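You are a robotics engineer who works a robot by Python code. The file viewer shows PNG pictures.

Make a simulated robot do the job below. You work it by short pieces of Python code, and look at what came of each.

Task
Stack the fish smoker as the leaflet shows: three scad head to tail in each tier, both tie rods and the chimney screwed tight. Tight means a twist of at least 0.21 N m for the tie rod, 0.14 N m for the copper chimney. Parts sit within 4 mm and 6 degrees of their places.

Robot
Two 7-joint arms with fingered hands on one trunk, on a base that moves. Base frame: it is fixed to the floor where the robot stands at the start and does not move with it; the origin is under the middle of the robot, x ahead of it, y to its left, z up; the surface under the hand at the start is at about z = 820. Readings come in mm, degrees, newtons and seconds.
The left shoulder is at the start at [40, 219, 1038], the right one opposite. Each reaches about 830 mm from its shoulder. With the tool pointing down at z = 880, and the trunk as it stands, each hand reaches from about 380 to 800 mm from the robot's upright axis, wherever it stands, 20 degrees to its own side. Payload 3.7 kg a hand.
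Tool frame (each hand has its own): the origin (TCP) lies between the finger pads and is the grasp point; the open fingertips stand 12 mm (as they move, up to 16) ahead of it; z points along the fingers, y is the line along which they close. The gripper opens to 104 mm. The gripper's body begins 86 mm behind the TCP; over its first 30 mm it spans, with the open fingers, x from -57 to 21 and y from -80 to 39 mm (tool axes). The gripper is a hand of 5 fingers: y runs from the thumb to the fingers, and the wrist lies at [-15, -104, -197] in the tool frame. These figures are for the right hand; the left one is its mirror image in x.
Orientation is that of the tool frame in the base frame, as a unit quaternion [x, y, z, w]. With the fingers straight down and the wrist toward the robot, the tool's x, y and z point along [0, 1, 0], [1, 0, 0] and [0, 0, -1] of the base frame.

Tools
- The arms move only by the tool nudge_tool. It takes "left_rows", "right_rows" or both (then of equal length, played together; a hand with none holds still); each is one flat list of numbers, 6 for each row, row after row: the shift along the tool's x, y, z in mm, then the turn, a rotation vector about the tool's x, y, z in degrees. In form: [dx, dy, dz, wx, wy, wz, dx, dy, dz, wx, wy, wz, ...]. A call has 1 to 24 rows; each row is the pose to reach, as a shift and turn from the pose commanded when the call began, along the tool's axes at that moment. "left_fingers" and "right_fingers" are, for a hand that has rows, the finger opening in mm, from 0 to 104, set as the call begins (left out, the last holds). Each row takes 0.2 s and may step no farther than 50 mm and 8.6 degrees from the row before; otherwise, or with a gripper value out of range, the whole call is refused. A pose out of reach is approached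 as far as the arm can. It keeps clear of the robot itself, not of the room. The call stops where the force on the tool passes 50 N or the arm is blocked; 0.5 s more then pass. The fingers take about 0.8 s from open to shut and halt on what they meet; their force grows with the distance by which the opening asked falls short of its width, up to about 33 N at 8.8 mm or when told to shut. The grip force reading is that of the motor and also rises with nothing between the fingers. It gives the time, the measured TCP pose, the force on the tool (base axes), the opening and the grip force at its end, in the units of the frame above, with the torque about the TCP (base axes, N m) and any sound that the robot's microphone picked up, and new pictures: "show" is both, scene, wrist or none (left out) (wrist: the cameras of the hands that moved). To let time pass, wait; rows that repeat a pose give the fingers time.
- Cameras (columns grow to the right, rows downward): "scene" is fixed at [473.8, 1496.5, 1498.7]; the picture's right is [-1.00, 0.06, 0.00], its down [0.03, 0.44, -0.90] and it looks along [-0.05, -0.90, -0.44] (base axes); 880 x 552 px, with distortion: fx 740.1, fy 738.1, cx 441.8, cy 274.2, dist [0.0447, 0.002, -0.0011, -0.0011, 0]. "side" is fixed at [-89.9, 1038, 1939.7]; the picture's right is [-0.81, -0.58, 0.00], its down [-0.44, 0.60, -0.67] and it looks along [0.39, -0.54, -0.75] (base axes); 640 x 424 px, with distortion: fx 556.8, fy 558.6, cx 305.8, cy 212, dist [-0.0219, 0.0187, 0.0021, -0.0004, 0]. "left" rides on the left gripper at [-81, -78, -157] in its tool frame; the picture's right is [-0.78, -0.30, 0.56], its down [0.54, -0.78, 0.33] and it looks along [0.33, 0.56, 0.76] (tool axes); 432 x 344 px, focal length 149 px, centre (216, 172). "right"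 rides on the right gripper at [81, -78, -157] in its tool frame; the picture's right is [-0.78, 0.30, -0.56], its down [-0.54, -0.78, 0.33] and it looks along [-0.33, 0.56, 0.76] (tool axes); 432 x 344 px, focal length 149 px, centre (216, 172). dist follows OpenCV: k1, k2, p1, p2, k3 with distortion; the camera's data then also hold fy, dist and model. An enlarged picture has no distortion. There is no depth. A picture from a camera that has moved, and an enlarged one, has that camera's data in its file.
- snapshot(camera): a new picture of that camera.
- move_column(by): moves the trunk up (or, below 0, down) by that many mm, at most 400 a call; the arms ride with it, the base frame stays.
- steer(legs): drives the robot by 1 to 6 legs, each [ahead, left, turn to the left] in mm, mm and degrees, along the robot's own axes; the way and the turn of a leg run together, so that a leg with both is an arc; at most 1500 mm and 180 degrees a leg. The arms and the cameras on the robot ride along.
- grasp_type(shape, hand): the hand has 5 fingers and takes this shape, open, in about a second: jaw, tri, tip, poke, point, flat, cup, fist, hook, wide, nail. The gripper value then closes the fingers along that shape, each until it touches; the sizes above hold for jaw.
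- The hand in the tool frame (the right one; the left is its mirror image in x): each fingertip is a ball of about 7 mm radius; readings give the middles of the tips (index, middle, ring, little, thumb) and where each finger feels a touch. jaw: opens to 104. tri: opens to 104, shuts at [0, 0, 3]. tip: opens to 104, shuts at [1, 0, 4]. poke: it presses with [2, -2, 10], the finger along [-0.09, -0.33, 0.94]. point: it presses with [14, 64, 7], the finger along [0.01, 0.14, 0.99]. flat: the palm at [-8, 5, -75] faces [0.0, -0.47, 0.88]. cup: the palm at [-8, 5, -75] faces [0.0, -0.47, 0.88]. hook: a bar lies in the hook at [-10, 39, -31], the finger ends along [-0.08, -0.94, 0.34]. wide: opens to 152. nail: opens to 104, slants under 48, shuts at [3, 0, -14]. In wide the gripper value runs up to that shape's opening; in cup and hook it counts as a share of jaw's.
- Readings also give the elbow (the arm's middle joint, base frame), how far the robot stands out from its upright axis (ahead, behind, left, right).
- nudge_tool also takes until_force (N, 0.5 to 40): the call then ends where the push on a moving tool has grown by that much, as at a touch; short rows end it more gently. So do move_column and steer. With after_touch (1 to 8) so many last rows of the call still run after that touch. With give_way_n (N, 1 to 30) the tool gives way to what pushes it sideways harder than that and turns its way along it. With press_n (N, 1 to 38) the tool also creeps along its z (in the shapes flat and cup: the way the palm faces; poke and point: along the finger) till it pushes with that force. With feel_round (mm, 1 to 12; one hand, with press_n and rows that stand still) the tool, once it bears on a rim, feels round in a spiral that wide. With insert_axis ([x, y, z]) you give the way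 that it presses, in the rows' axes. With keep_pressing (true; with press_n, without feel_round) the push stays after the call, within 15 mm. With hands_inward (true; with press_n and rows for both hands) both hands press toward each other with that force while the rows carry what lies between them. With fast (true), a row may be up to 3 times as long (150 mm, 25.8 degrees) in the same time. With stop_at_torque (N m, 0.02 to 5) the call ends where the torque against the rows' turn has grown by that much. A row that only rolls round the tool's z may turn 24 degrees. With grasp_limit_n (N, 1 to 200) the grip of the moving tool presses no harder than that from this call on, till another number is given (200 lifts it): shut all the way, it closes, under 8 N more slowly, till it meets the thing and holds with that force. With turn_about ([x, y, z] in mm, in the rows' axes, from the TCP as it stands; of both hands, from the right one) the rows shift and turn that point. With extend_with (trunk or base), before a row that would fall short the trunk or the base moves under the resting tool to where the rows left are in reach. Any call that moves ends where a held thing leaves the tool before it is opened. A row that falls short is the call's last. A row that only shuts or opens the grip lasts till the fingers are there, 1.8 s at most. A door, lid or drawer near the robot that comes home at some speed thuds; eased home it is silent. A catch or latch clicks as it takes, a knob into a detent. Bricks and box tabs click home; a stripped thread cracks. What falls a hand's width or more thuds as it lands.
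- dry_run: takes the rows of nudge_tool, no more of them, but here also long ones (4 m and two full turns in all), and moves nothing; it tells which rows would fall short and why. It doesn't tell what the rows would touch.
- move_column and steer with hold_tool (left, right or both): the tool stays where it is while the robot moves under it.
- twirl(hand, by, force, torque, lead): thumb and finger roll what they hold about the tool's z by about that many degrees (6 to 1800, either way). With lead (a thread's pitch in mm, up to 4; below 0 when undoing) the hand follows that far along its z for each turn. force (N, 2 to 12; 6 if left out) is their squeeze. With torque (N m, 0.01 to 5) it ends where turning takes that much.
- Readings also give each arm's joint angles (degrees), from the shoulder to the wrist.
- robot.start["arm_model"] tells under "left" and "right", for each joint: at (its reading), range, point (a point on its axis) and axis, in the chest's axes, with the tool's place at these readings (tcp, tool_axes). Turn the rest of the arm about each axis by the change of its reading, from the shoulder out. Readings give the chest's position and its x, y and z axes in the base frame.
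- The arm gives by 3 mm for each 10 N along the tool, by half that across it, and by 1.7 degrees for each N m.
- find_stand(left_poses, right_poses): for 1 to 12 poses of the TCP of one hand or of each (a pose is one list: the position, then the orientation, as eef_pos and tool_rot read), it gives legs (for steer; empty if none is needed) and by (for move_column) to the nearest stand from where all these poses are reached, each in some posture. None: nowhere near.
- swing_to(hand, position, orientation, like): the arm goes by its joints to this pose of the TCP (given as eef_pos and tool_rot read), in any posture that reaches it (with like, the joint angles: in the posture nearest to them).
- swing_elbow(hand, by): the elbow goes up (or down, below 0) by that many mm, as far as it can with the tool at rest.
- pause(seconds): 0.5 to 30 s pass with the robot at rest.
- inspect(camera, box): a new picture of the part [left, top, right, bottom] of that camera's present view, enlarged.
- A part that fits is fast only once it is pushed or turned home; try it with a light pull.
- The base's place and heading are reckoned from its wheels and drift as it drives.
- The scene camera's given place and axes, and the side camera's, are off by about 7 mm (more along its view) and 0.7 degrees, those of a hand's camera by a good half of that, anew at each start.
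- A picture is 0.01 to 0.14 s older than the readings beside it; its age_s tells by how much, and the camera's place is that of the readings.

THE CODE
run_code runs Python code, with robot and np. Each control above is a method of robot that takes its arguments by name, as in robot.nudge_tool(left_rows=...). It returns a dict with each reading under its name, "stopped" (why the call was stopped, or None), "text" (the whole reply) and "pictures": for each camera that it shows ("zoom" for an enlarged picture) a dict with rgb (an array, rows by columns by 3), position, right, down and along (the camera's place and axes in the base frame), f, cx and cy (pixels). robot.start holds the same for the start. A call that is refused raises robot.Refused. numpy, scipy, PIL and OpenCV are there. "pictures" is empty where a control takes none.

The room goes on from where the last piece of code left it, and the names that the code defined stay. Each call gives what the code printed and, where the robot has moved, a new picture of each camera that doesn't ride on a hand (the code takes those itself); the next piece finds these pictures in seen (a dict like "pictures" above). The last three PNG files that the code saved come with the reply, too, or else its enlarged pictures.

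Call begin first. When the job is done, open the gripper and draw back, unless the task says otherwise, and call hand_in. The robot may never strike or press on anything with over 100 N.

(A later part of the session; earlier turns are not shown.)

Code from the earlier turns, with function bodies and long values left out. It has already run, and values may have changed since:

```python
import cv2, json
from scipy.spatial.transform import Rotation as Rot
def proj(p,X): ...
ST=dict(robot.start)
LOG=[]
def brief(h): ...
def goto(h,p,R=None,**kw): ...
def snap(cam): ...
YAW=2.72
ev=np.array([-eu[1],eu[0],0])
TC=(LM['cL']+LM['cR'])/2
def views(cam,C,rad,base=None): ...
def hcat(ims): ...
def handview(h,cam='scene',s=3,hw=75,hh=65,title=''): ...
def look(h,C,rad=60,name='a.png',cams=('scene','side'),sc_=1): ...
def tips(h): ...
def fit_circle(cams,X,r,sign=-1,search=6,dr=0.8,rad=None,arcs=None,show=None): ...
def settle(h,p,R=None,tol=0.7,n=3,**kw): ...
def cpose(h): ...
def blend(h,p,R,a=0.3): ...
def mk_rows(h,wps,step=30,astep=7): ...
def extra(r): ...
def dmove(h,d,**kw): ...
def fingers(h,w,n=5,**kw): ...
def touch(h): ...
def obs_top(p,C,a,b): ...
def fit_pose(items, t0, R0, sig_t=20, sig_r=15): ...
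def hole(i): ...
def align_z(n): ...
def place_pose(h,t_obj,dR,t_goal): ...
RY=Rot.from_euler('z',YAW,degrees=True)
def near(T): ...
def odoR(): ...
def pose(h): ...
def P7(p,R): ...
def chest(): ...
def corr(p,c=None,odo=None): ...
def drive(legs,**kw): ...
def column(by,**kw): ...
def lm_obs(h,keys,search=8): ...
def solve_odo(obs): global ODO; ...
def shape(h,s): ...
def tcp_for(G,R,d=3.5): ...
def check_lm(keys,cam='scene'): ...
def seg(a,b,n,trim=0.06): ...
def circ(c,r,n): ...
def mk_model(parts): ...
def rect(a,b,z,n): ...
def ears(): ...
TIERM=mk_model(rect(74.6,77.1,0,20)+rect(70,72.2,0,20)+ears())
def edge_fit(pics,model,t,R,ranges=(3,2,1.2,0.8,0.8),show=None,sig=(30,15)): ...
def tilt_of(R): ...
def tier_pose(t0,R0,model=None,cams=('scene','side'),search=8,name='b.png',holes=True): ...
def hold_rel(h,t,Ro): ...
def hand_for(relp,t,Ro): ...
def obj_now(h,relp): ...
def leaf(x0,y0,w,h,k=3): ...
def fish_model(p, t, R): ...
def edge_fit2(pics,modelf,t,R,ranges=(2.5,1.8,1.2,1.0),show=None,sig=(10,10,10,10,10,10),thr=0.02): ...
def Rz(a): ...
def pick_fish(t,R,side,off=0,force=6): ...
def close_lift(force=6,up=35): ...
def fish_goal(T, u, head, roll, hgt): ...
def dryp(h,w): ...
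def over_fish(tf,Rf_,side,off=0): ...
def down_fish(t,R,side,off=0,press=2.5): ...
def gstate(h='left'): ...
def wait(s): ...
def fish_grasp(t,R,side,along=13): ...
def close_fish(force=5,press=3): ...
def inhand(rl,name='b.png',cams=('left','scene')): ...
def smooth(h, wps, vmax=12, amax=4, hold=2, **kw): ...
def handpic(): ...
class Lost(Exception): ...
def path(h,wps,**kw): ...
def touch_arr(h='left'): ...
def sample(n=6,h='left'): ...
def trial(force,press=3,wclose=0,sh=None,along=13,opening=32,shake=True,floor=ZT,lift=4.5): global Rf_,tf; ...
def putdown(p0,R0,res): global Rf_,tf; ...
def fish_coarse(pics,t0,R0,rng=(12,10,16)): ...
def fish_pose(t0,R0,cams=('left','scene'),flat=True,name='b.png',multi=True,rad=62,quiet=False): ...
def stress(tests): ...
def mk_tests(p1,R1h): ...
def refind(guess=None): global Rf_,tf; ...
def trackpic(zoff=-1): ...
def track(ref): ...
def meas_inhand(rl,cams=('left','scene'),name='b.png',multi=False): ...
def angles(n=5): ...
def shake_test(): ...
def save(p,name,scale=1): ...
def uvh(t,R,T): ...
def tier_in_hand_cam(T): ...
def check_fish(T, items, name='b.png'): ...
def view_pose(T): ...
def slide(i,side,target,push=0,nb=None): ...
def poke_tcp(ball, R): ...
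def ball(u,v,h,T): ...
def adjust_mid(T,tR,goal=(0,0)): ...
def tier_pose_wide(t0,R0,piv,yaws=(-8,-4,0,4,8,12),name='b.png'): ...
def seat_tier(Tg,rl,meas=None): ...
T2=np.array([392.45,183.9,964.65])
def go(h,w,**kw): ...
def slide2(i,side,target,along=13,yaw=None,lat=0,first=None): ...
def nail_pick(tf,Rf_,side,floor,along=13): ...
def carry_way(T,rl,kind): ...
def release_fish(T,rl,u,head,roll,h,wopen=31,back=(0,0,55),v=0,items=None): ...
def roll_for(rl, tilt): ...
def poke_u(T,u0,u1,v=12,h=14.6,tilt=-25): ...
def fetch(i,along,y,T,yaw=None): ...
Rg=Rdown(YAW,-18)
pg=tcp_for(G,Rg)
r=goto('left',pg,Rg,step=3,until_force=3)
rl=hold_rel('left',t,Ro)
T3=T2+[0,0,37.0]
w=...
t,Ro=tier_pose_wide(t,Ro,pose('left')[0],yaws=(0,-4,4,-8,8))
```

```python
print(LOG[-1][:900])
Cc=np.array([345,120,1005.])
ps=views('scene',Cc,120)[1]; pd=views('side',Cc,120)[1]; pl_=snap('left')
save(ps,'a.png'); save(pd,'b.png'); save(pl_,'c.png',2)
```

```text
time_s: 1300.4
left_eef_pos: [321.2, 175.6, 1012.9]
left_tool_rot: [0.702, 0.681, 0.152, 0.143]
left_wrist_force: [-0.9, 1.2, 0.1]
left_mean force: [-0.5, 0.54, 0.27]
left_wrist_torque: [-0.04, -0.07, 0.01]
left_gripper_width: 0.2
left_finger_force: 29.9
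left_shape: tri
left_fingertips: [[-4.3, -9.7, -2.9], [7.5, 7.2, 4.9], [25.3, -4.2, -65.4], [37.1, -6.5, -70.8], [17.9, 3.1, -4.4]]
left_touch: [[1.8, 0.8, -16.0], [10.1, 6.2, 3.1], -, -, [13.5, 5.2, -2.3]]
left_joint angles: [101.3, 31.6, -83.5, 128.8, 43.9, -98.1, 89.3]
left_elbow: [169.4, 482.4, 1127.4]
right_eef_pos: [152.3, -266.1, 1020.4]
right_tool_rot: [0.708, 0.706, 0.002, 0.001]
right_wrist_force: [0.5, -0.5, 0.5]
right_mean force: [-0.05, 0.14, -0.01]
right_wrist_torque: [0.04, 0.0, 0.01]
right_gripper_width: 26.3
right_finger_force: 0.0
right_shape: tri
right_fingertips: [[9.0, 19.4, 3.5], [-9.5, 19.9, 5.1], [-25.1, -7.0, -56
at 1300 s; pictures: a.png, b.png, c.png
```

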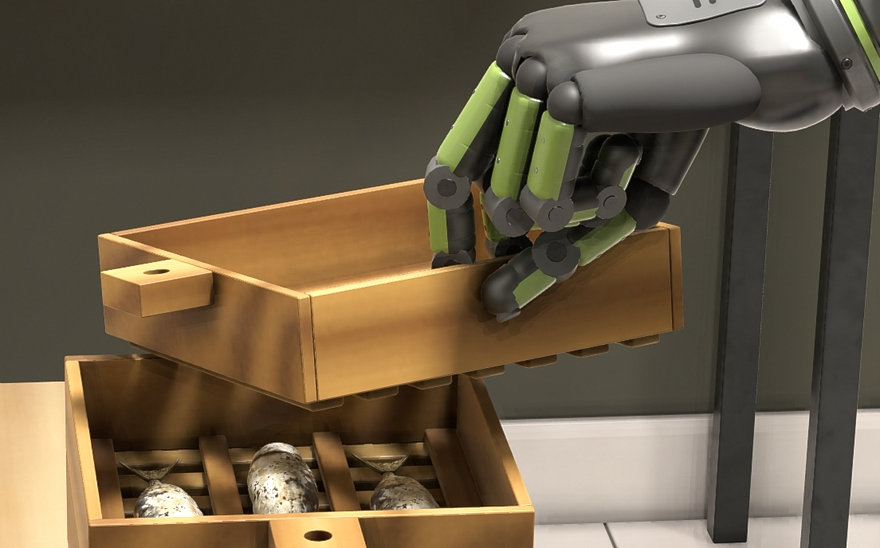

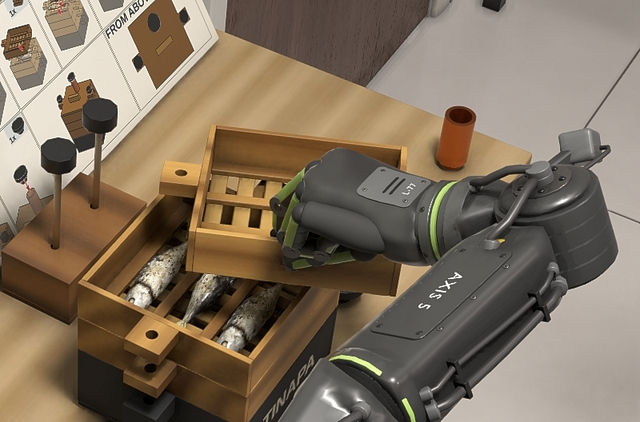

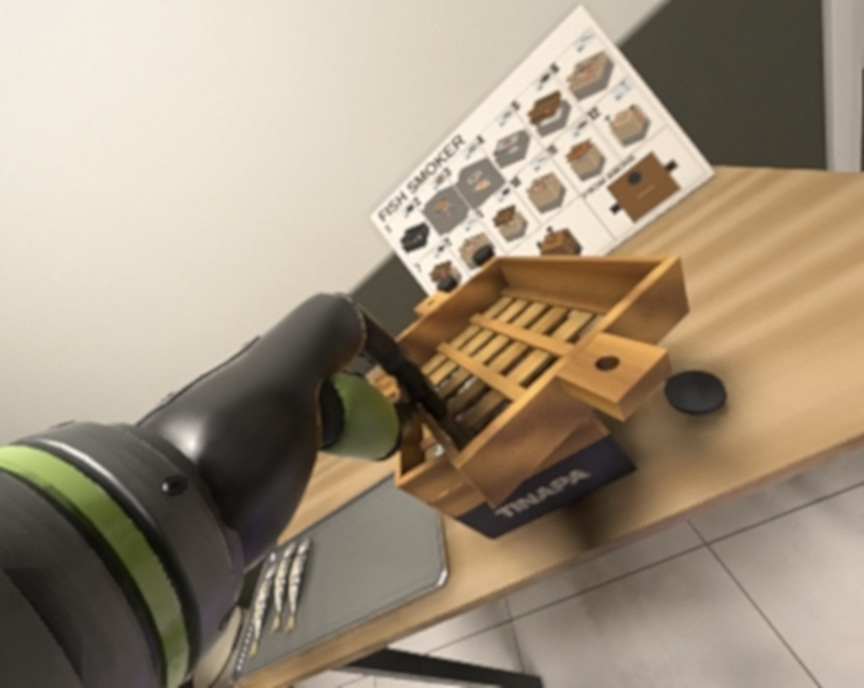

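```python
it=[(np.array([0,92.,0]),(ps,156,271)),(np.array([-74.5,77,0]),(ps,305,295)),(np.array([-74.5,-77,0]),(ps,680,227)),(np.array([74.5,77,0]),(ps,99,235)),(np.array([-74.5,77,-37]),(ps,310,402)),
    (np.array([0,92.,0]),(pd,181,172)),(np.array([74.5,77,0]),(pd,211,125)),(np.array([74.5,-77,0]),(pd,407,147)),(np.array([-74.5,77,0]),(pd,190,228)),(np.array([0,-92.,0]),(pl_,303.5,181.5))]
t,Ro,e=fit_pose(it,np.array([360,120,1010.]),Rz(-55),100,60); print(t,Ro.as_euler('ZYX',degrees=True),e)
ims=[]; t,Ro,inl=edge_fit([ps,pd],TIERM,t,Ro,ranges=(1.5,1,0.8),show=ims); save(hcat(ims),'b.png'); print(t,Ro.as_euler('ZYX',degrees=True),inl)
for a in(-70,70):
    for b in(-72,72):
        X=t+Ro.apply([a,b,-41.4]); print(a,b,X,RY.inv().apply(X-T2))
p,R=pose('left')
for k,x in enumerate(ST['left_fingertips']): print(k,Ro.inv().apply(p+R.apply(x)-t))
for x in touch_arr():
    if x: print('touch',Ro.inv().apply(p+R.apply(x)-t))
# which bottom points lie over the rim of tier 2
U,V=np.meshgrid(np.linspace(-70,70,141),np.linspace(-72,72,145)); X=t+Ro.apply(np.c_[U.ravel(),V.ravel(),np.full(U.size,-41.4)]); L=RY.inv().apply(X-T2)
m=((np.abs(L[:,0])<74.5)&(np.abs(L[:,1])<77)&((np.abs(L[:,0])>70)|(np.abs(L[:,1])>72.5)))|((np.abs(L[:,0])<15)&(np.abs(L[:,1])>77)&(np.abs(L[:,1])<107))
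j=np.argmin(np.where(m,L[:,2],99)); print('closest over rim',L[j],U.ravel()[j],V.ravel()[j])
```

```text
[ 355.5   124.79 1017.54] [-63.56   9.68   0.24] [0.5 1.6 1.2 0.1 0.7 0.5 0.3 0.2 1.1 0.9]
[ 355.87  125.15 1017.41] [-64.07   9.52  -0.06] 0.6440677966101694
-70 -72 [257.91 161.88 988.22] [-135.44  -15.61   23.57]
-70 72 [387.4  224.86 988.08] [-3.1  41.16 23.43]
70 -72 [318.27  37.71 965.07] [ -81.03 -142.51    0.42]
70 72 [447.77 100.69 964.93] [ 51.31 -85.75   0.28]
0 [-64.02 -19.08 -16.73]
1 [-65.9    2.87 -17.04]
2 [-108.15  -24.19   36.55]
3 [-121.07  -22.61   38.66]
4 [-79.47   0.91 -12.2 ]
touch [-69.87 -12.66  -1.12]
touch [-69.11   2.6  -16.27]
touch [-74.19   1.35 -12.48]
closest over rim [  14.55 -101.51    0.32] 70.0 32.0
at 1300 s; pictures: b.png
```

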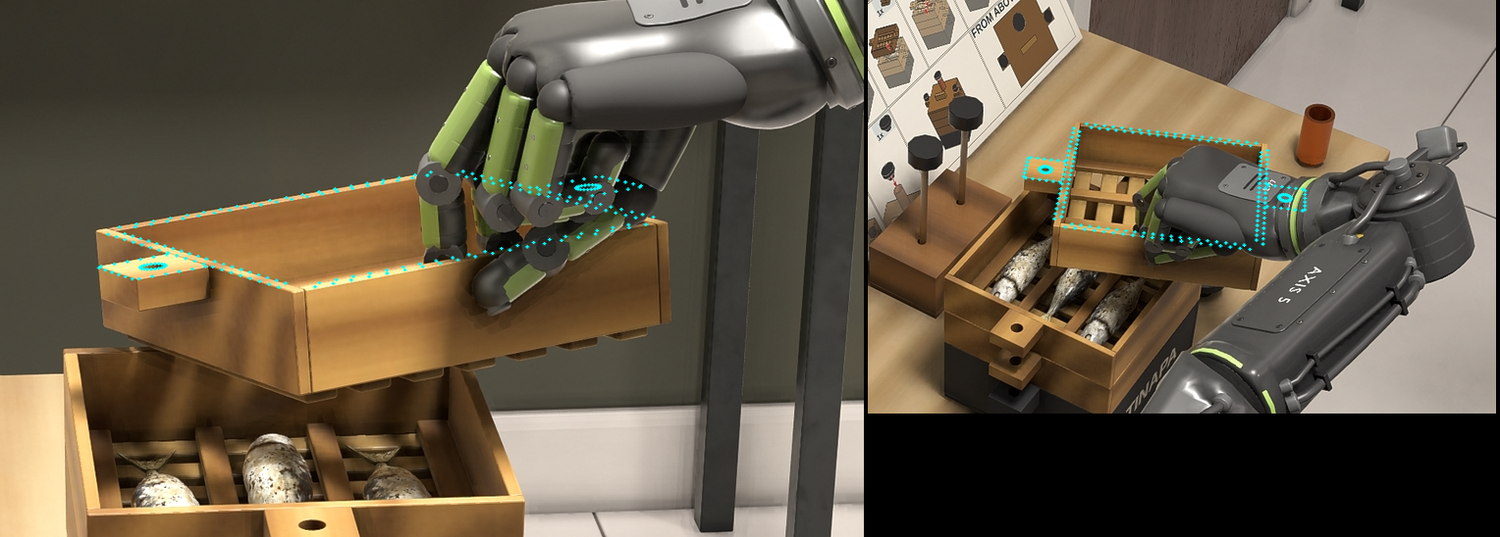

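```python
E=t+Ro.apply([70,0,-41.4]); ax=Ro.apply([0,1,0]); p0,R0=cpose('left')
w=[]
for a in np.linspace(0,-9.2,16)[1:]:
    Q=Rot.from_rotvec(ax*a,degrees=True); w.append((E+Q.apply(p0-E),Q*R0))
print(w[-1][0],dryp('left',w[-1:]))
rlb=hold_rel('left',t,Ro)
def meas_tier(t,R,name='b.png',ranges=(4,2.5,1.5,1,0.8)):
    pics=[views(c,t,115)[1] for c in ('scene','side')]; best=None
    piv=t+R.apply([-72,0,-14])
    for y in (0,-4,4,-9,9):
        t1=piv+Rz(y).apply(t-piv); r=edge_fit(pics,TIERM,t1,Rz(y)*R,ranges=ranges)
        if best is None or r[2]>best[2]: best=r
        if r[2]>0.62: break
    ims=[]; t,R,inl=edge_fit(pics,TIERM,best[0],best[1],ranges=(0.8,),show=ims)
    if name: save(hcat(ims),name)
    print('tier',t,RY.inv().apply(t-T2),'ypr',R.as_euler('ZYX',degrees=True),'inl %.2f'%inl); return t,R
r=path('left',w[:8],step=3,astep=2,until_force=3,hold=1); print(gstate())
t,Ro=meas_tier(*obj_now('left',rlb))
```

```text
[318.75 185.21 990.58] every row is in reach
left p=[ 318.52  182.58 1001.6 ] yaw=-0.1 z=[0.446, -0.066, -0.892] F=[-1.1, -0.2, -0.1] T=[-0.07, -0.05, -0.02] w=0.2 gf=30.2 q=[98, 34, -84, 132, 38, -96, 93]
t=1302.4 w=0.2 gf=30.2 [-4.3, -9.7, -2.9] [17.9, 3.1, -4.4] ['left_touch: [[2.1, 0.8, -16.0], [10.9, 6.0, 3.6], -, -, [14.3, 5.0, -3.1]]']
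tier [ 354.68  128.53 1011.94] [-40.36 -53.51  47.29] ypr [-64.13   4.59   0.31] inl 0.70
at 1302 s; pictures: scene, side, b.png
```

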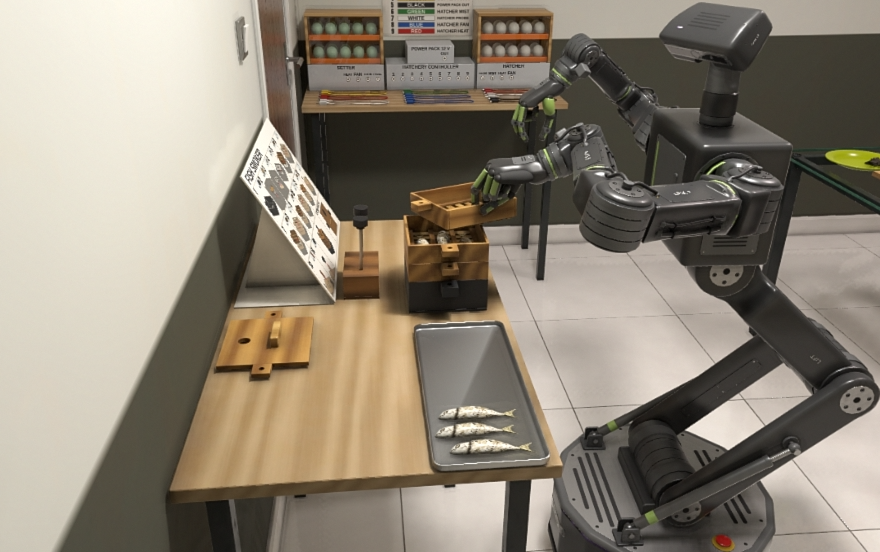

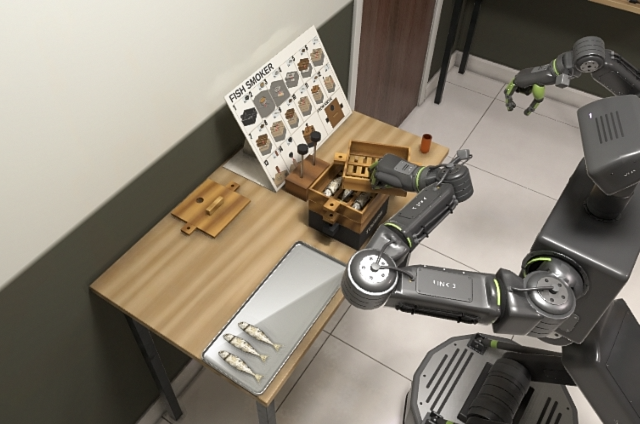

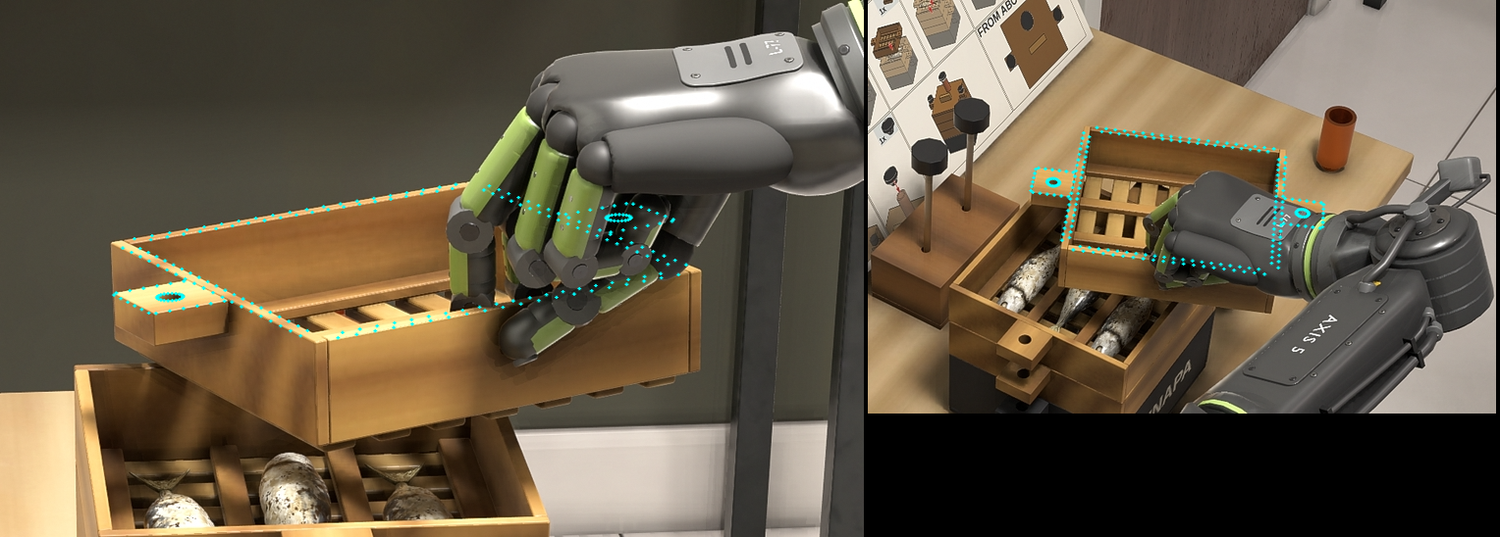

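```python
r=path('left',w[8:],step=3,astep=2,until_force=3,hold=1); print(gstate())
t,Ro=meas_tier(*obj_now('left',rlb)); rlb=hold_rel('left',t,Ro)
wait(1); print(ST['left_mean force'],ST['left_wrist_torque'])
for yw in (-45,-30,-15,0):
    c=T3+[0,0,9]+(t-T3)*np.array([1,1,0])*(yw/-66.)
    ww=[hand_for(rlb,c,Rz(YAW+yw))]; print(yw,ww[0][0],dryp('left',ww))
```

```text
left p=[318.62 183.78 992.1 ] yaw=2.2 z=[0.471, -0.12, -0.874] F=[-0.4, 0.4, 0.7] T=[-0.05, -0.07, 0.01] w=0.1 gf=30.0 q=[97, 37, -86, 134, 35, -94, 97]
t=1304.3 w=0.1 gf=30.0 [-4.3, -9.7, -2.9] [16.9, 4.0, -4.6] ['left_touch: [[1.4, -11.0, -6.4], [11.0, 6.5, 3.1], -, -, [13.7, 5.2, -3.3]]']
tier [ 353.91  131.23 1006.54] [-40.99 -50.78  41.89] ypr [-64.05  -0.06  -0.01] inl 0.70
[-0.41, 0.7, 1.39] [-0.1, -0.1, -0.03]
-45 [313.62 184.68 995.22] every row is in reach
-30 [314.67 181.8  995.22] every row is in reach
-15 [319.83 177.43 995.22] every row is in reach
0 [329.34 172.68 995.22] every row is in reach
at 1305 s; pictures: scene, side, b.png
```

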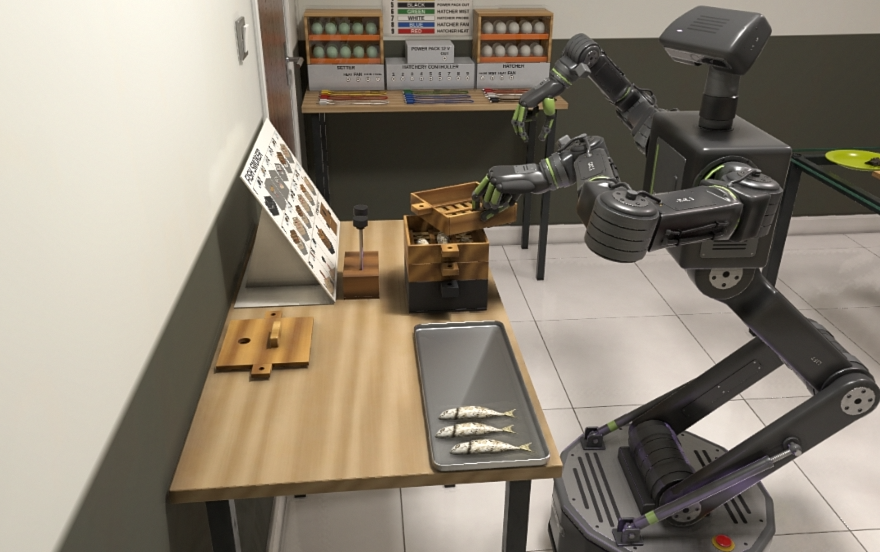

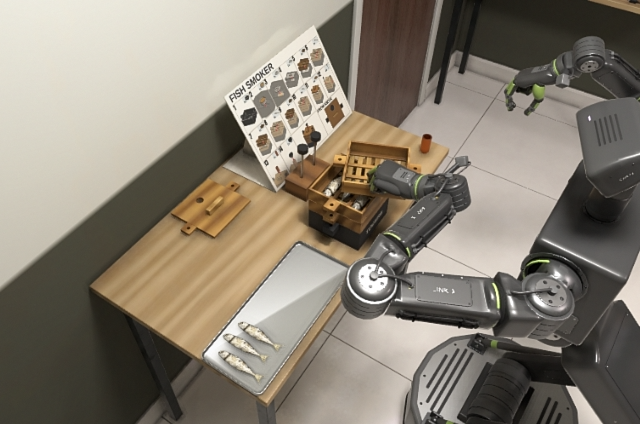

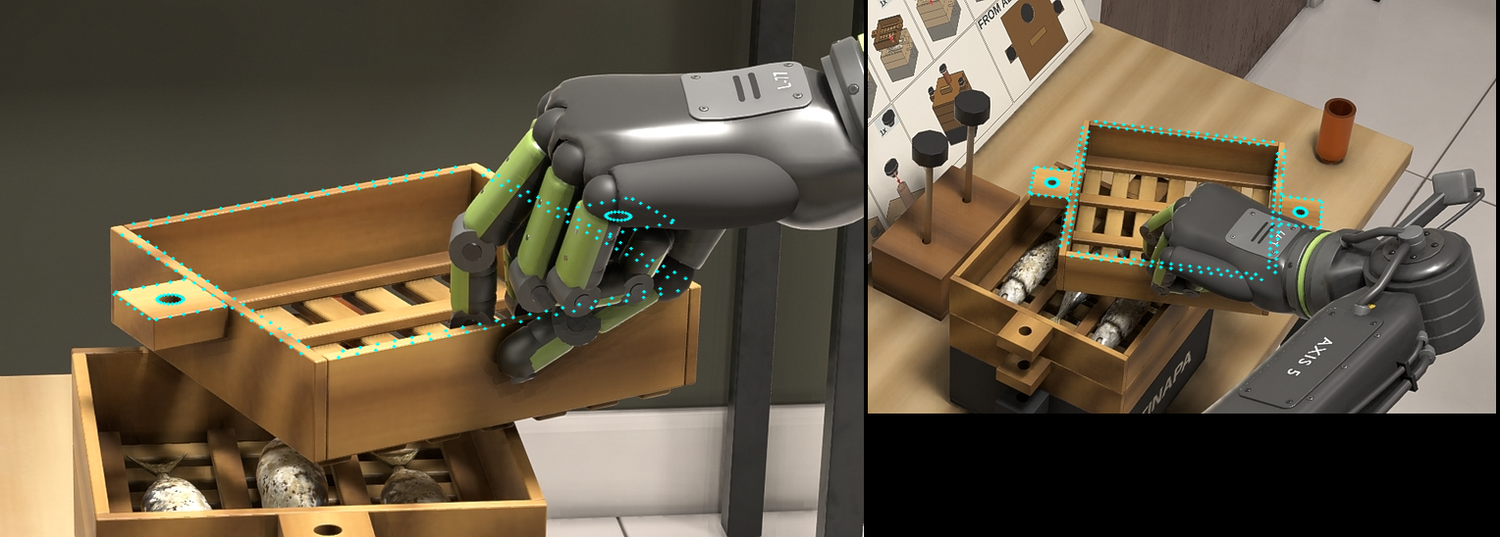

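```python
def rot_pose(c,ax,a,d=(0,0,0)):
    p0,R0=cpose('left'); Q=Rot.from_rotvec(np.array(ax)*a,degrees=True); return c+Q.apply(p0-c)+np.array(d,float),Q*R0
piv=t+Ro.apply([-72,0,-14]); goto('left',*rot_pose(piv,Ro.apply([0,1,0]),-3,(0,0,3)),step=1,astep=0.7,hold=2,until_force=4)
wait(1); print(ST['left_mean force'],gstate())
t,Ro=meas_tier(t+[0,0,4],Ro)
```

```text
left p=[316.72 186.58 993.3 ] yaw=3.5 z=[0.49, -0.159, -0.857] F=[0.4, -0.6, 0.1] T=[0.0, -0.03, -0.03] w=0.1 gf=29.6 q=[96, 38, -85, 136, 32, -93, 99]
[0.15, -0.24, -0.7] t=1308.5 w=0.1 gf=30.0 [-4.3, -9.7, -2.9] [16.9, 4.0, -4.6] ['left_touch: [[1.5, 0.1, -15.6], [10.9, 6.0, 3.3], -, -, [14.1, 4.7, -2.7]]']
tier [ 351.33  136.51 1011.08] [-43.33 -45.39  46.43] ypr [-64.02   0.74   0.01] inl 0.59
at 1309 s; pictures: scene, side, b.png
```

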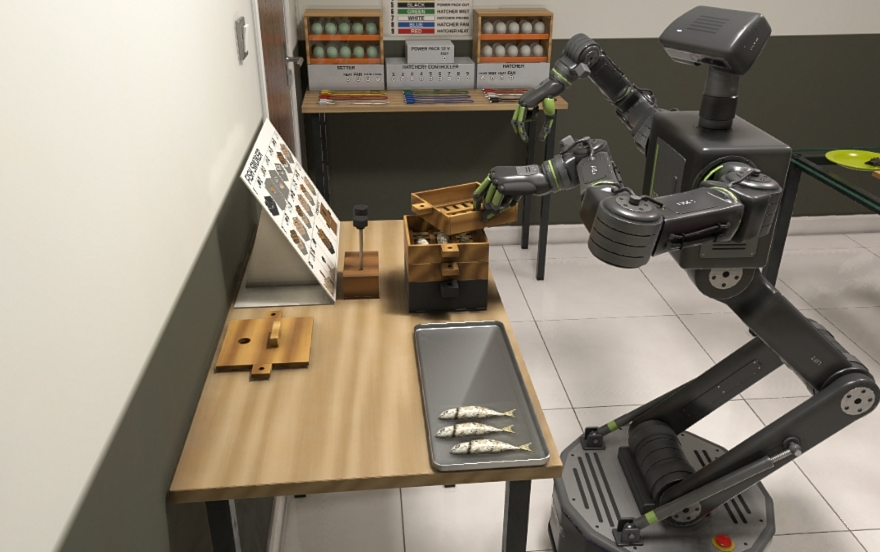

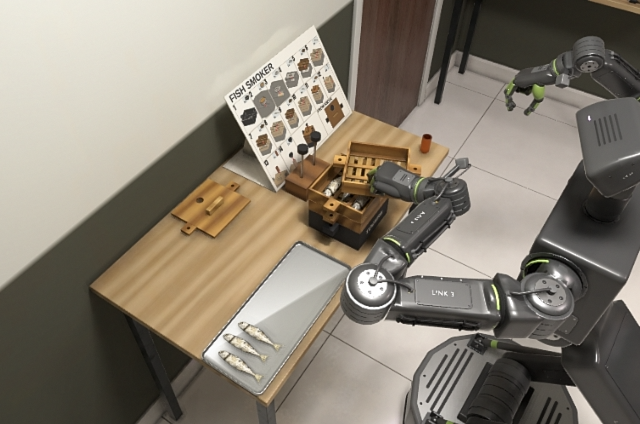

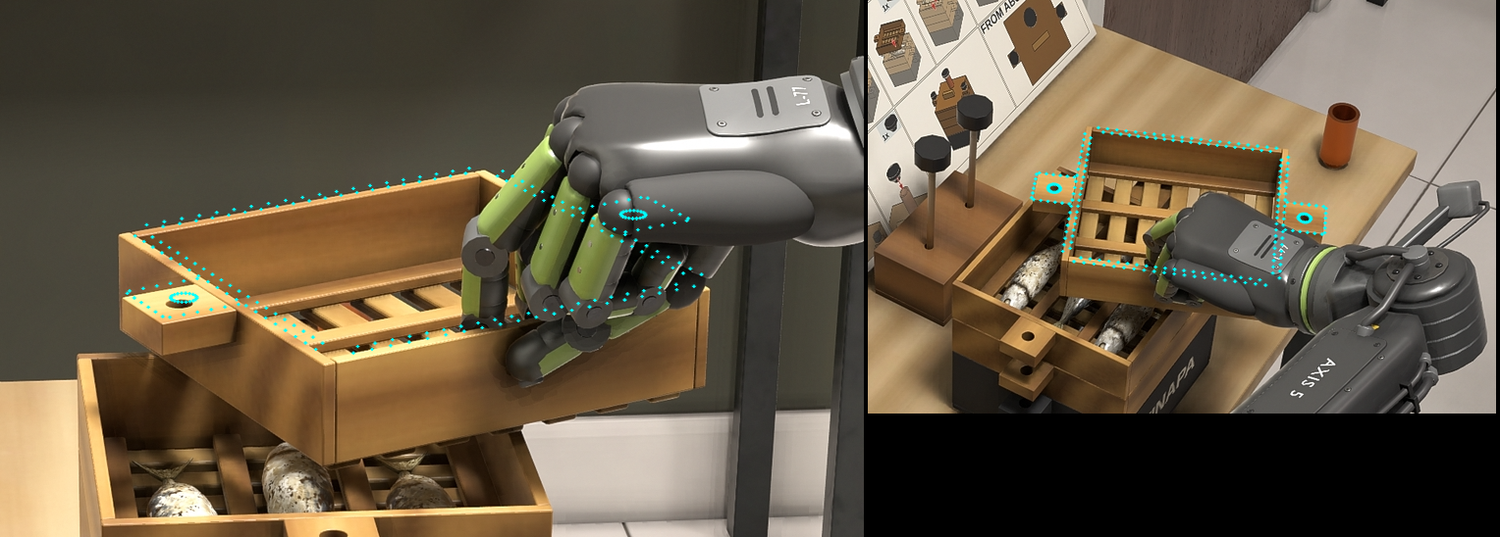

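```python
def meas_tier(t0,R0,name='b.png',yaws=(0,),dzs=(0,-3,3),dps=(0,2.5,-2.5)):
    pics=[views(c,t0,115)[1] for c in ('scene','side')]; best=None; piv=t0+R0.apply([-72,0,-14])
    for y in yaws:
      for dp in dps:
        for dz in dzs:
            Q=Rz(y)*Rot.from_rotvec(R0.apply([0,dp,0]),degrees=True)
            r=edge_fit(pics,TIERM,piv+Q.apply(t0-piv)+[0,0,dz],Q*R0,ranges=(2.5,1.5,1,0.8))
            if best is None or r[2]>best[2]: best=r
      if best[2]>0.66: break
    ims=[]; t,R,inl=edge_fit(pics,TIERM,best[0],best[1],ranges=(0.8,),show=ims)
    if name: save(hcat(ims),name)
    print('tier',t,RY.inv().apply(t-T2),'ypr',R.as_euler('ZYX',degrees=True),'inl %.2f'%inl); return t,R
t,Ro=meas_tier(np.array([353.5,133,1008.]),Ro,name=None)
piv=t+Ro.apply([-72,0,-14]); goto('left',*rot_pose(piv,Ro.apply([0,1,0]),-3,(0,0,2.5)),step=1,astep=0.7,hold=2,until_force=4)
wait(1); print(ST['left_mean force'],gstate())
t,Ro=meas_tier(t+[0,0,4],Ro)
```

```text
tier [ 353.06  133.04 1007.52] [-41.76 -48.94  42.87] ypr [-64.15   0.65  -0.16] inl 0.72
left p=[317.72 185.18 997.  ] yaw=5.4 z=[0.506, -0.197, -0.84] F=[-0.5, 1.2, -1.5] T=[0.07, 0.1, -0.02] w=0.1 gf=29.8 q=[95, 39, -85, 137, 30, -93, 101]
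[-0.09, 0.25, -1.58] t=1311.1 w=0.1 gf=30.0 [-4.1, -7.8, -2.9] [16.9, 4.0, -4.6] ['left_touch: [[0.1, 1.7, -16.3], [10.8, 6.8, 2.1], -, -, [13.8, 6.3, -3.3]]']
tier [ 353.53  133.36 1009.92] [-41.27 -48.63  45.27] ypr [-63.57   0.77  -0.27] inl 0.77
at 1311 s; pictures: scene, side, b.png
```

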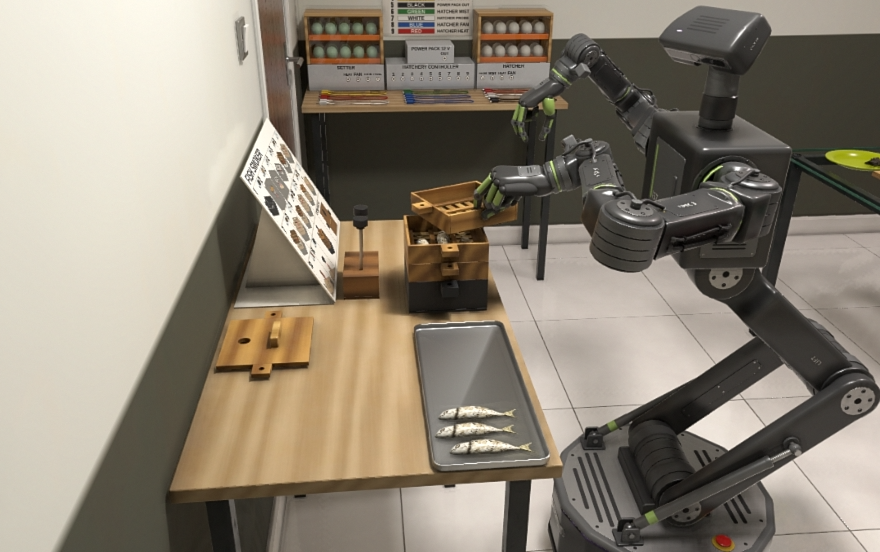

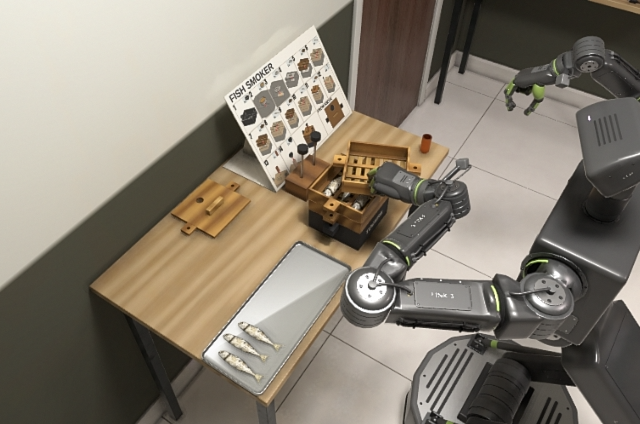

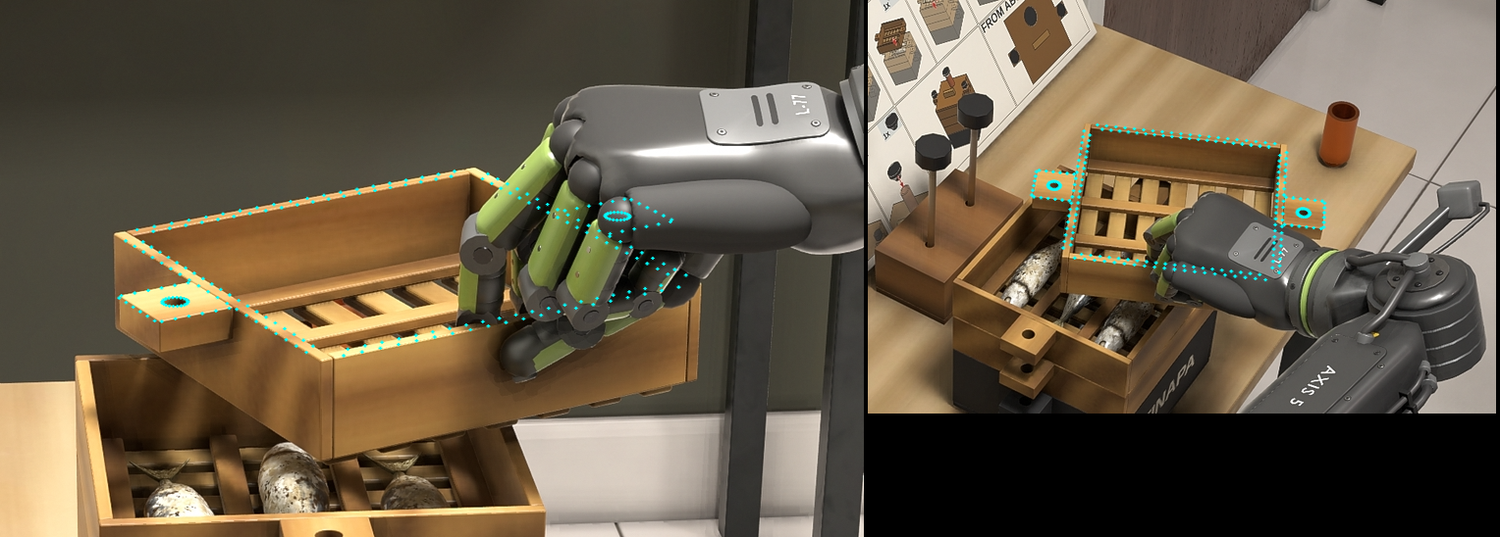

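```python
rlb=hold_rel('left',t,Ro); off0=(t-T3)*np.array([1,1,0])
def stage(yw):
    global rlb,t,Ro
    ww=[hand_for(rlb,T3+[0,0,10]+off0*(yw/-66.)**1.3,Rz(YAW+yw))]
    go('left',ww,vmax=4,amax=1.6,until_force=4); print(gstate(),ST['left_elbow'])
    t,Ro=meas_tier(*obj_now('left',rlb),yaws=(0,-5,5,-10,10),dps=(0,),dzs=(0,-2.5)); rlb=hold_rel('left',t,Ro)
stage(-45)
if abs(Ro.as_euler('ZYX',degrees=True)[0]-YAW+45)<4: stage(-22)
```

```text
left p=[316.62 188.88 997.5 ] yaw=27.0 z=[0.555, -0.008, -0.832] F=[0.5, 0.2, -2.1] T=[-0.01, 0.06, 0.02] w=0.0 gf=30.1 q=[105, 24, -95, 131, 38, -114, 124]
t=1315.3 w=0.0 gf=30.1 [-5.2, -8.4, -3.6] [18.8, 5.7, -4.4] ['left_touch: [[-1.3, -10.0, -5.7], [10.9, 20.2, -7.0], -, -, [14.5, 6.7, -3.1]]'] [183.2, 449.2, 1143.3]
tier [ 373.28  157.36 1009.5 ] [-20.41 -25.6   44.85] ypr [-38.33   2.3   -0.02] inl 0.80
left p=[319.52 183.28 996.8 ] yaw=47.2 z=[0.556, 0.165, -0.815] F=[0.1, 0.7, -0.9] T=[0.0, 0.08, -0.01] w=0.0 gf=30.1 q=[123, 7, -112, 118, 64, -113, 150]
t=1319.2 w=0.0 gf=30.1 [-5.2, -8.4, -3.6] [18.8, 5.7, -4.4] ['left_touch: [[-1.8, -9.2, -5.8], [10.9, 20.1, -6.9], -, -, [14.4, 8.5, -3.3]]'] [164.8, 359.9, 1230.1]
tier [ 383.86  173.94 1009.62] [-9.05 -9.54 44.97] ypr [-18.27   1.72   0.08] inl 0.86
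at 1319 s; pictures: scene, side, b.png
```

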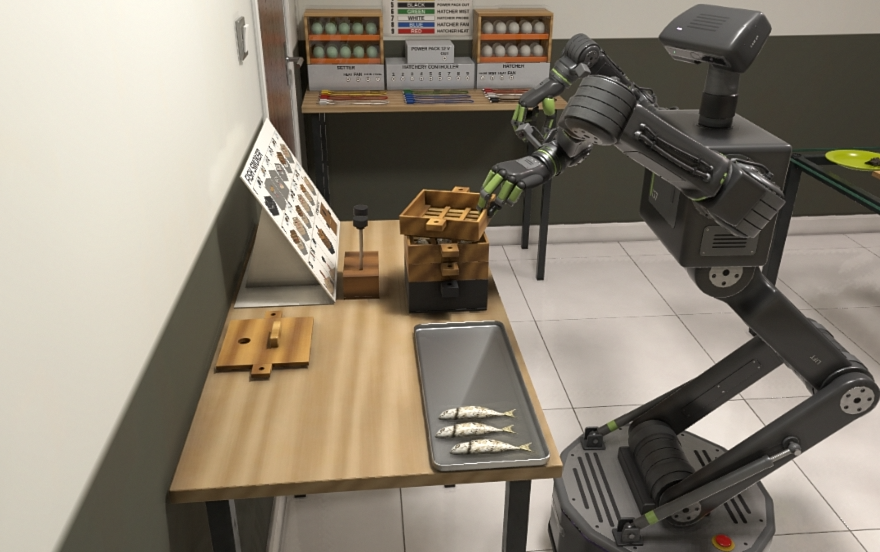

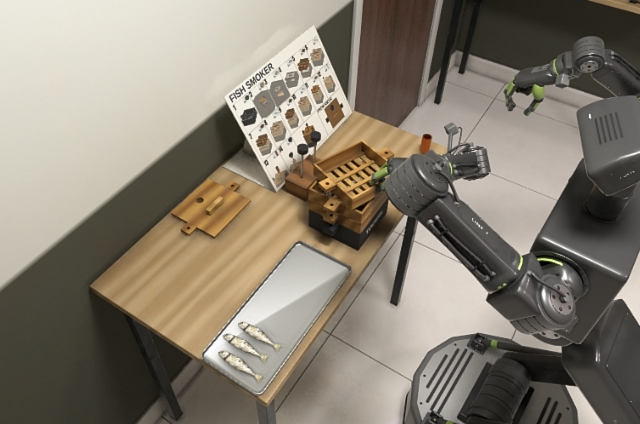

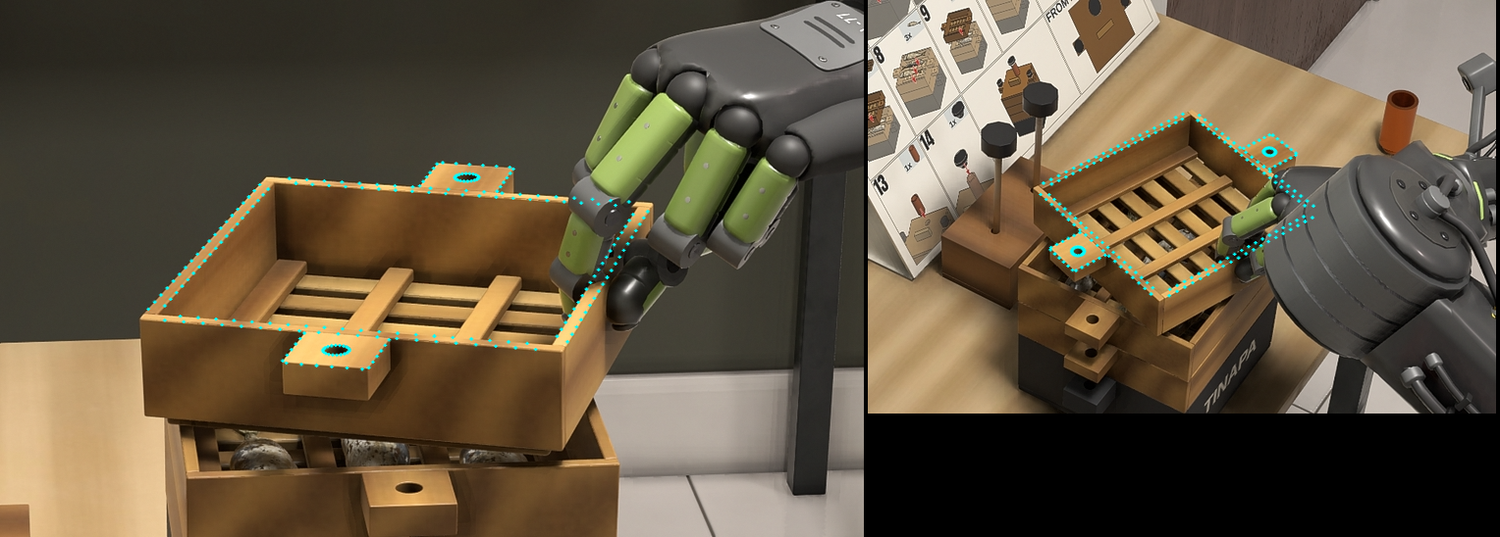

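```python
stage(0); print(t-T3)
```

```text
left p=[329.83 170.98 997.3 ] yaw=69.2 z=[0.488, 0.355, -0.797] F=[-0.1, -0.2, -2.2] T=[-0.02, 0.13, -0.01] w=0.0 gf=29.8 q=[126, -8, -119, 97, 83, -115, 158]
t=1323.3 w=0.0 gf=29.8 [-5.6, -8.2, -2.8] [18.8, 5.7, -4.4] ['left_touch: [[-1.8, -9.7, -6.6], [11.6, 19.9, -7.7], -, -, [14.3, 8.0, -3.0]]'] [150.8, 275.7, 1243.3]
tier [ 392.74  184.6  1011.57] [ 0.32  0.68 46.92] ypr [3.04 0.09 0.51] inl 0.84
[0.29 0.7  9.92]
at 1323 s; pictures: scene, side, b.png
```

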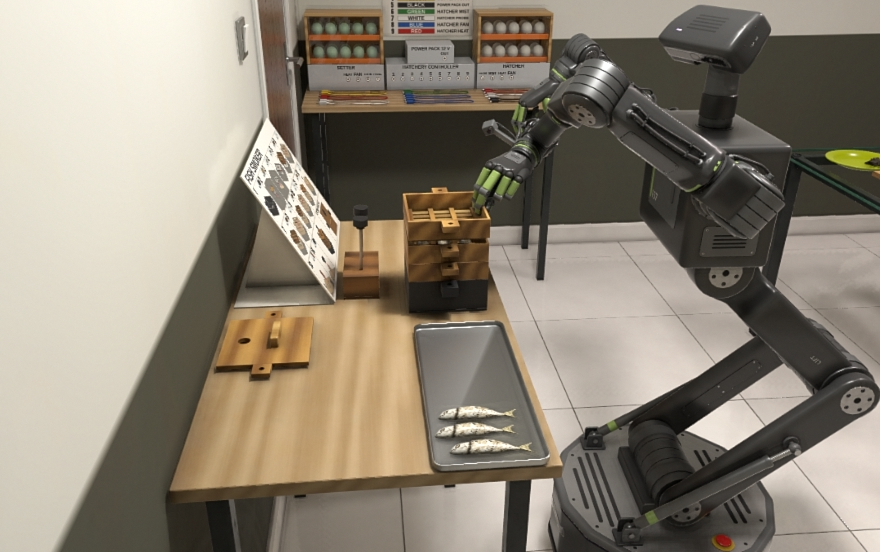

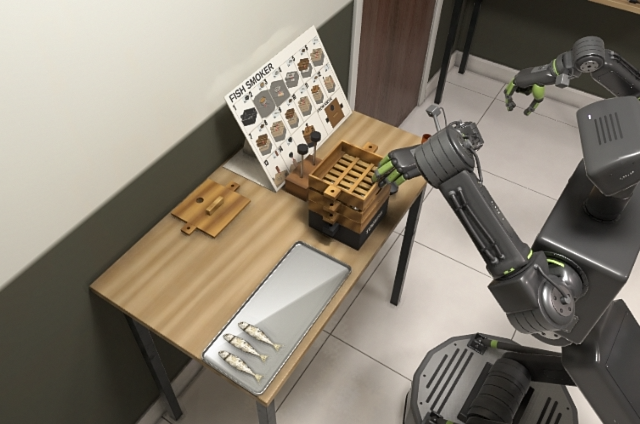

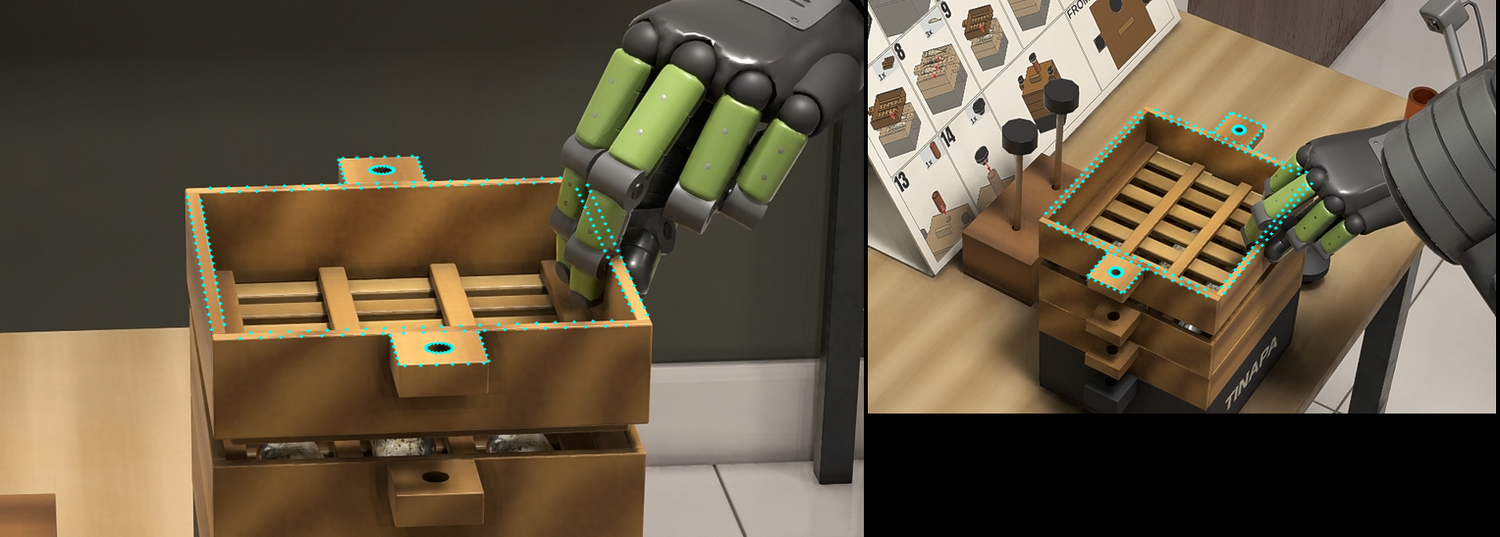

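```python
ims=[]
for p in (ps,pd):
    im=np.ascontiguousarray(np.asarray(p['rgb']).astype(np.uint8)).copy(); im=cv2.resize(im,None,fx=2,fy=2,interpolation=cv2.INTER_CUBIC)
    for (u,v,yw,hd) in ((-41,0.3,1,1),(1,0.3,-2,-1),(42.7,0.8,2.2,1)):
        tf,Rf_=fish_goal(T2,u,hd,0,8.6); tf=tf+v*ev; Rf_=Rz(yw)*Rf_
        P,_=fish_model(p,tf,Rf_)
        for x in proj(p,tf+Rf_.apply(P)): cv2.circle(im,(int((x[0]*2+.5)*16),int((x[1]*2+.5)*16)),20,(255,0,255),-1,cv2.LINE_AA,4)
    for x in proj(p,T2+RY.apply(TIERM[0])): cv2.circle(im,(int((x[0]*2+.5)*16),int((x[1]*2+.5)*16)),24,(0,255,255),-1,cv2.LINE_AA,4)
    ims.append(im)
save(hcat([ims[0][660:1104,100:1120],ims[1][360:804,130:700]]),'a.png')
```

```text
at 1323 s; pictures: a.png
```

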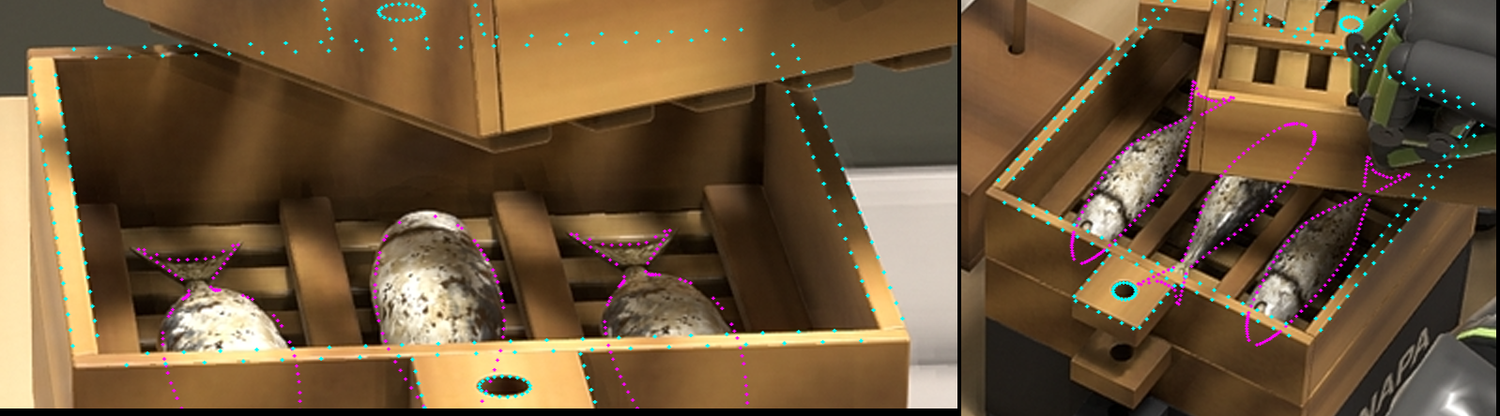

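```python
rl=rlb
t,Ro,rl=seat_tier(T3,rl,meas=lambda: meas_tier(*obj_now('left',rl),dps=(0,),dzs=(0,-2)))
wait(1); print(ST['left_mean force'],ST['left_wrist_torque'])
```

```text
tier [ 392.15  183.93 1009.72] [-0.3   0.05 45.07] ypr [ 3.12 -0.17 -0.04] inl 0.86
off [-0.3   0.03  8.07]
  > stopped in row 9 (left hand): the force on the tool changed by as much as was asked; the commanded pose now lies on the row's line, as far along as the tool got
STOPPED: stopped in row 9 (left hand): the force on the tool changed by as much as was asked; the commanded pose now lies on the row's line, as far along as the tool got
left p=[329.73 169.08 987.3 ] yaw=68.8 z=[0.492, 0.345, -0.8] F=[0.3, -0.2, 0.1] T=[-0.03, 0.14, 0.0] w=0.0 gf=29.8 q=[125, -8, -119, 98, 82, -115, 160]
t=1326.9 w=0.0 gf=29.8 [-5.6, -8.2, -2.8] [18.2, 5.9, -6.0] ['left_touch: [[-1.9, -9.8, -6.4], [10.2, 21.7, -6.5], -, -, [13.8, 7.8, -3.5]]']
tier [ 392.27  183.89 1001.72] [-0.18 -0.   37.07] ypr [ 2.6  -0.13 -0.04] inl 0.85
off [-0.18 -0.01  0.07]
[0.24, -0.14, -0.04] [-0.01, 0.13, 0.0]
at 1328 s; pictures: scene, side, b.png
```

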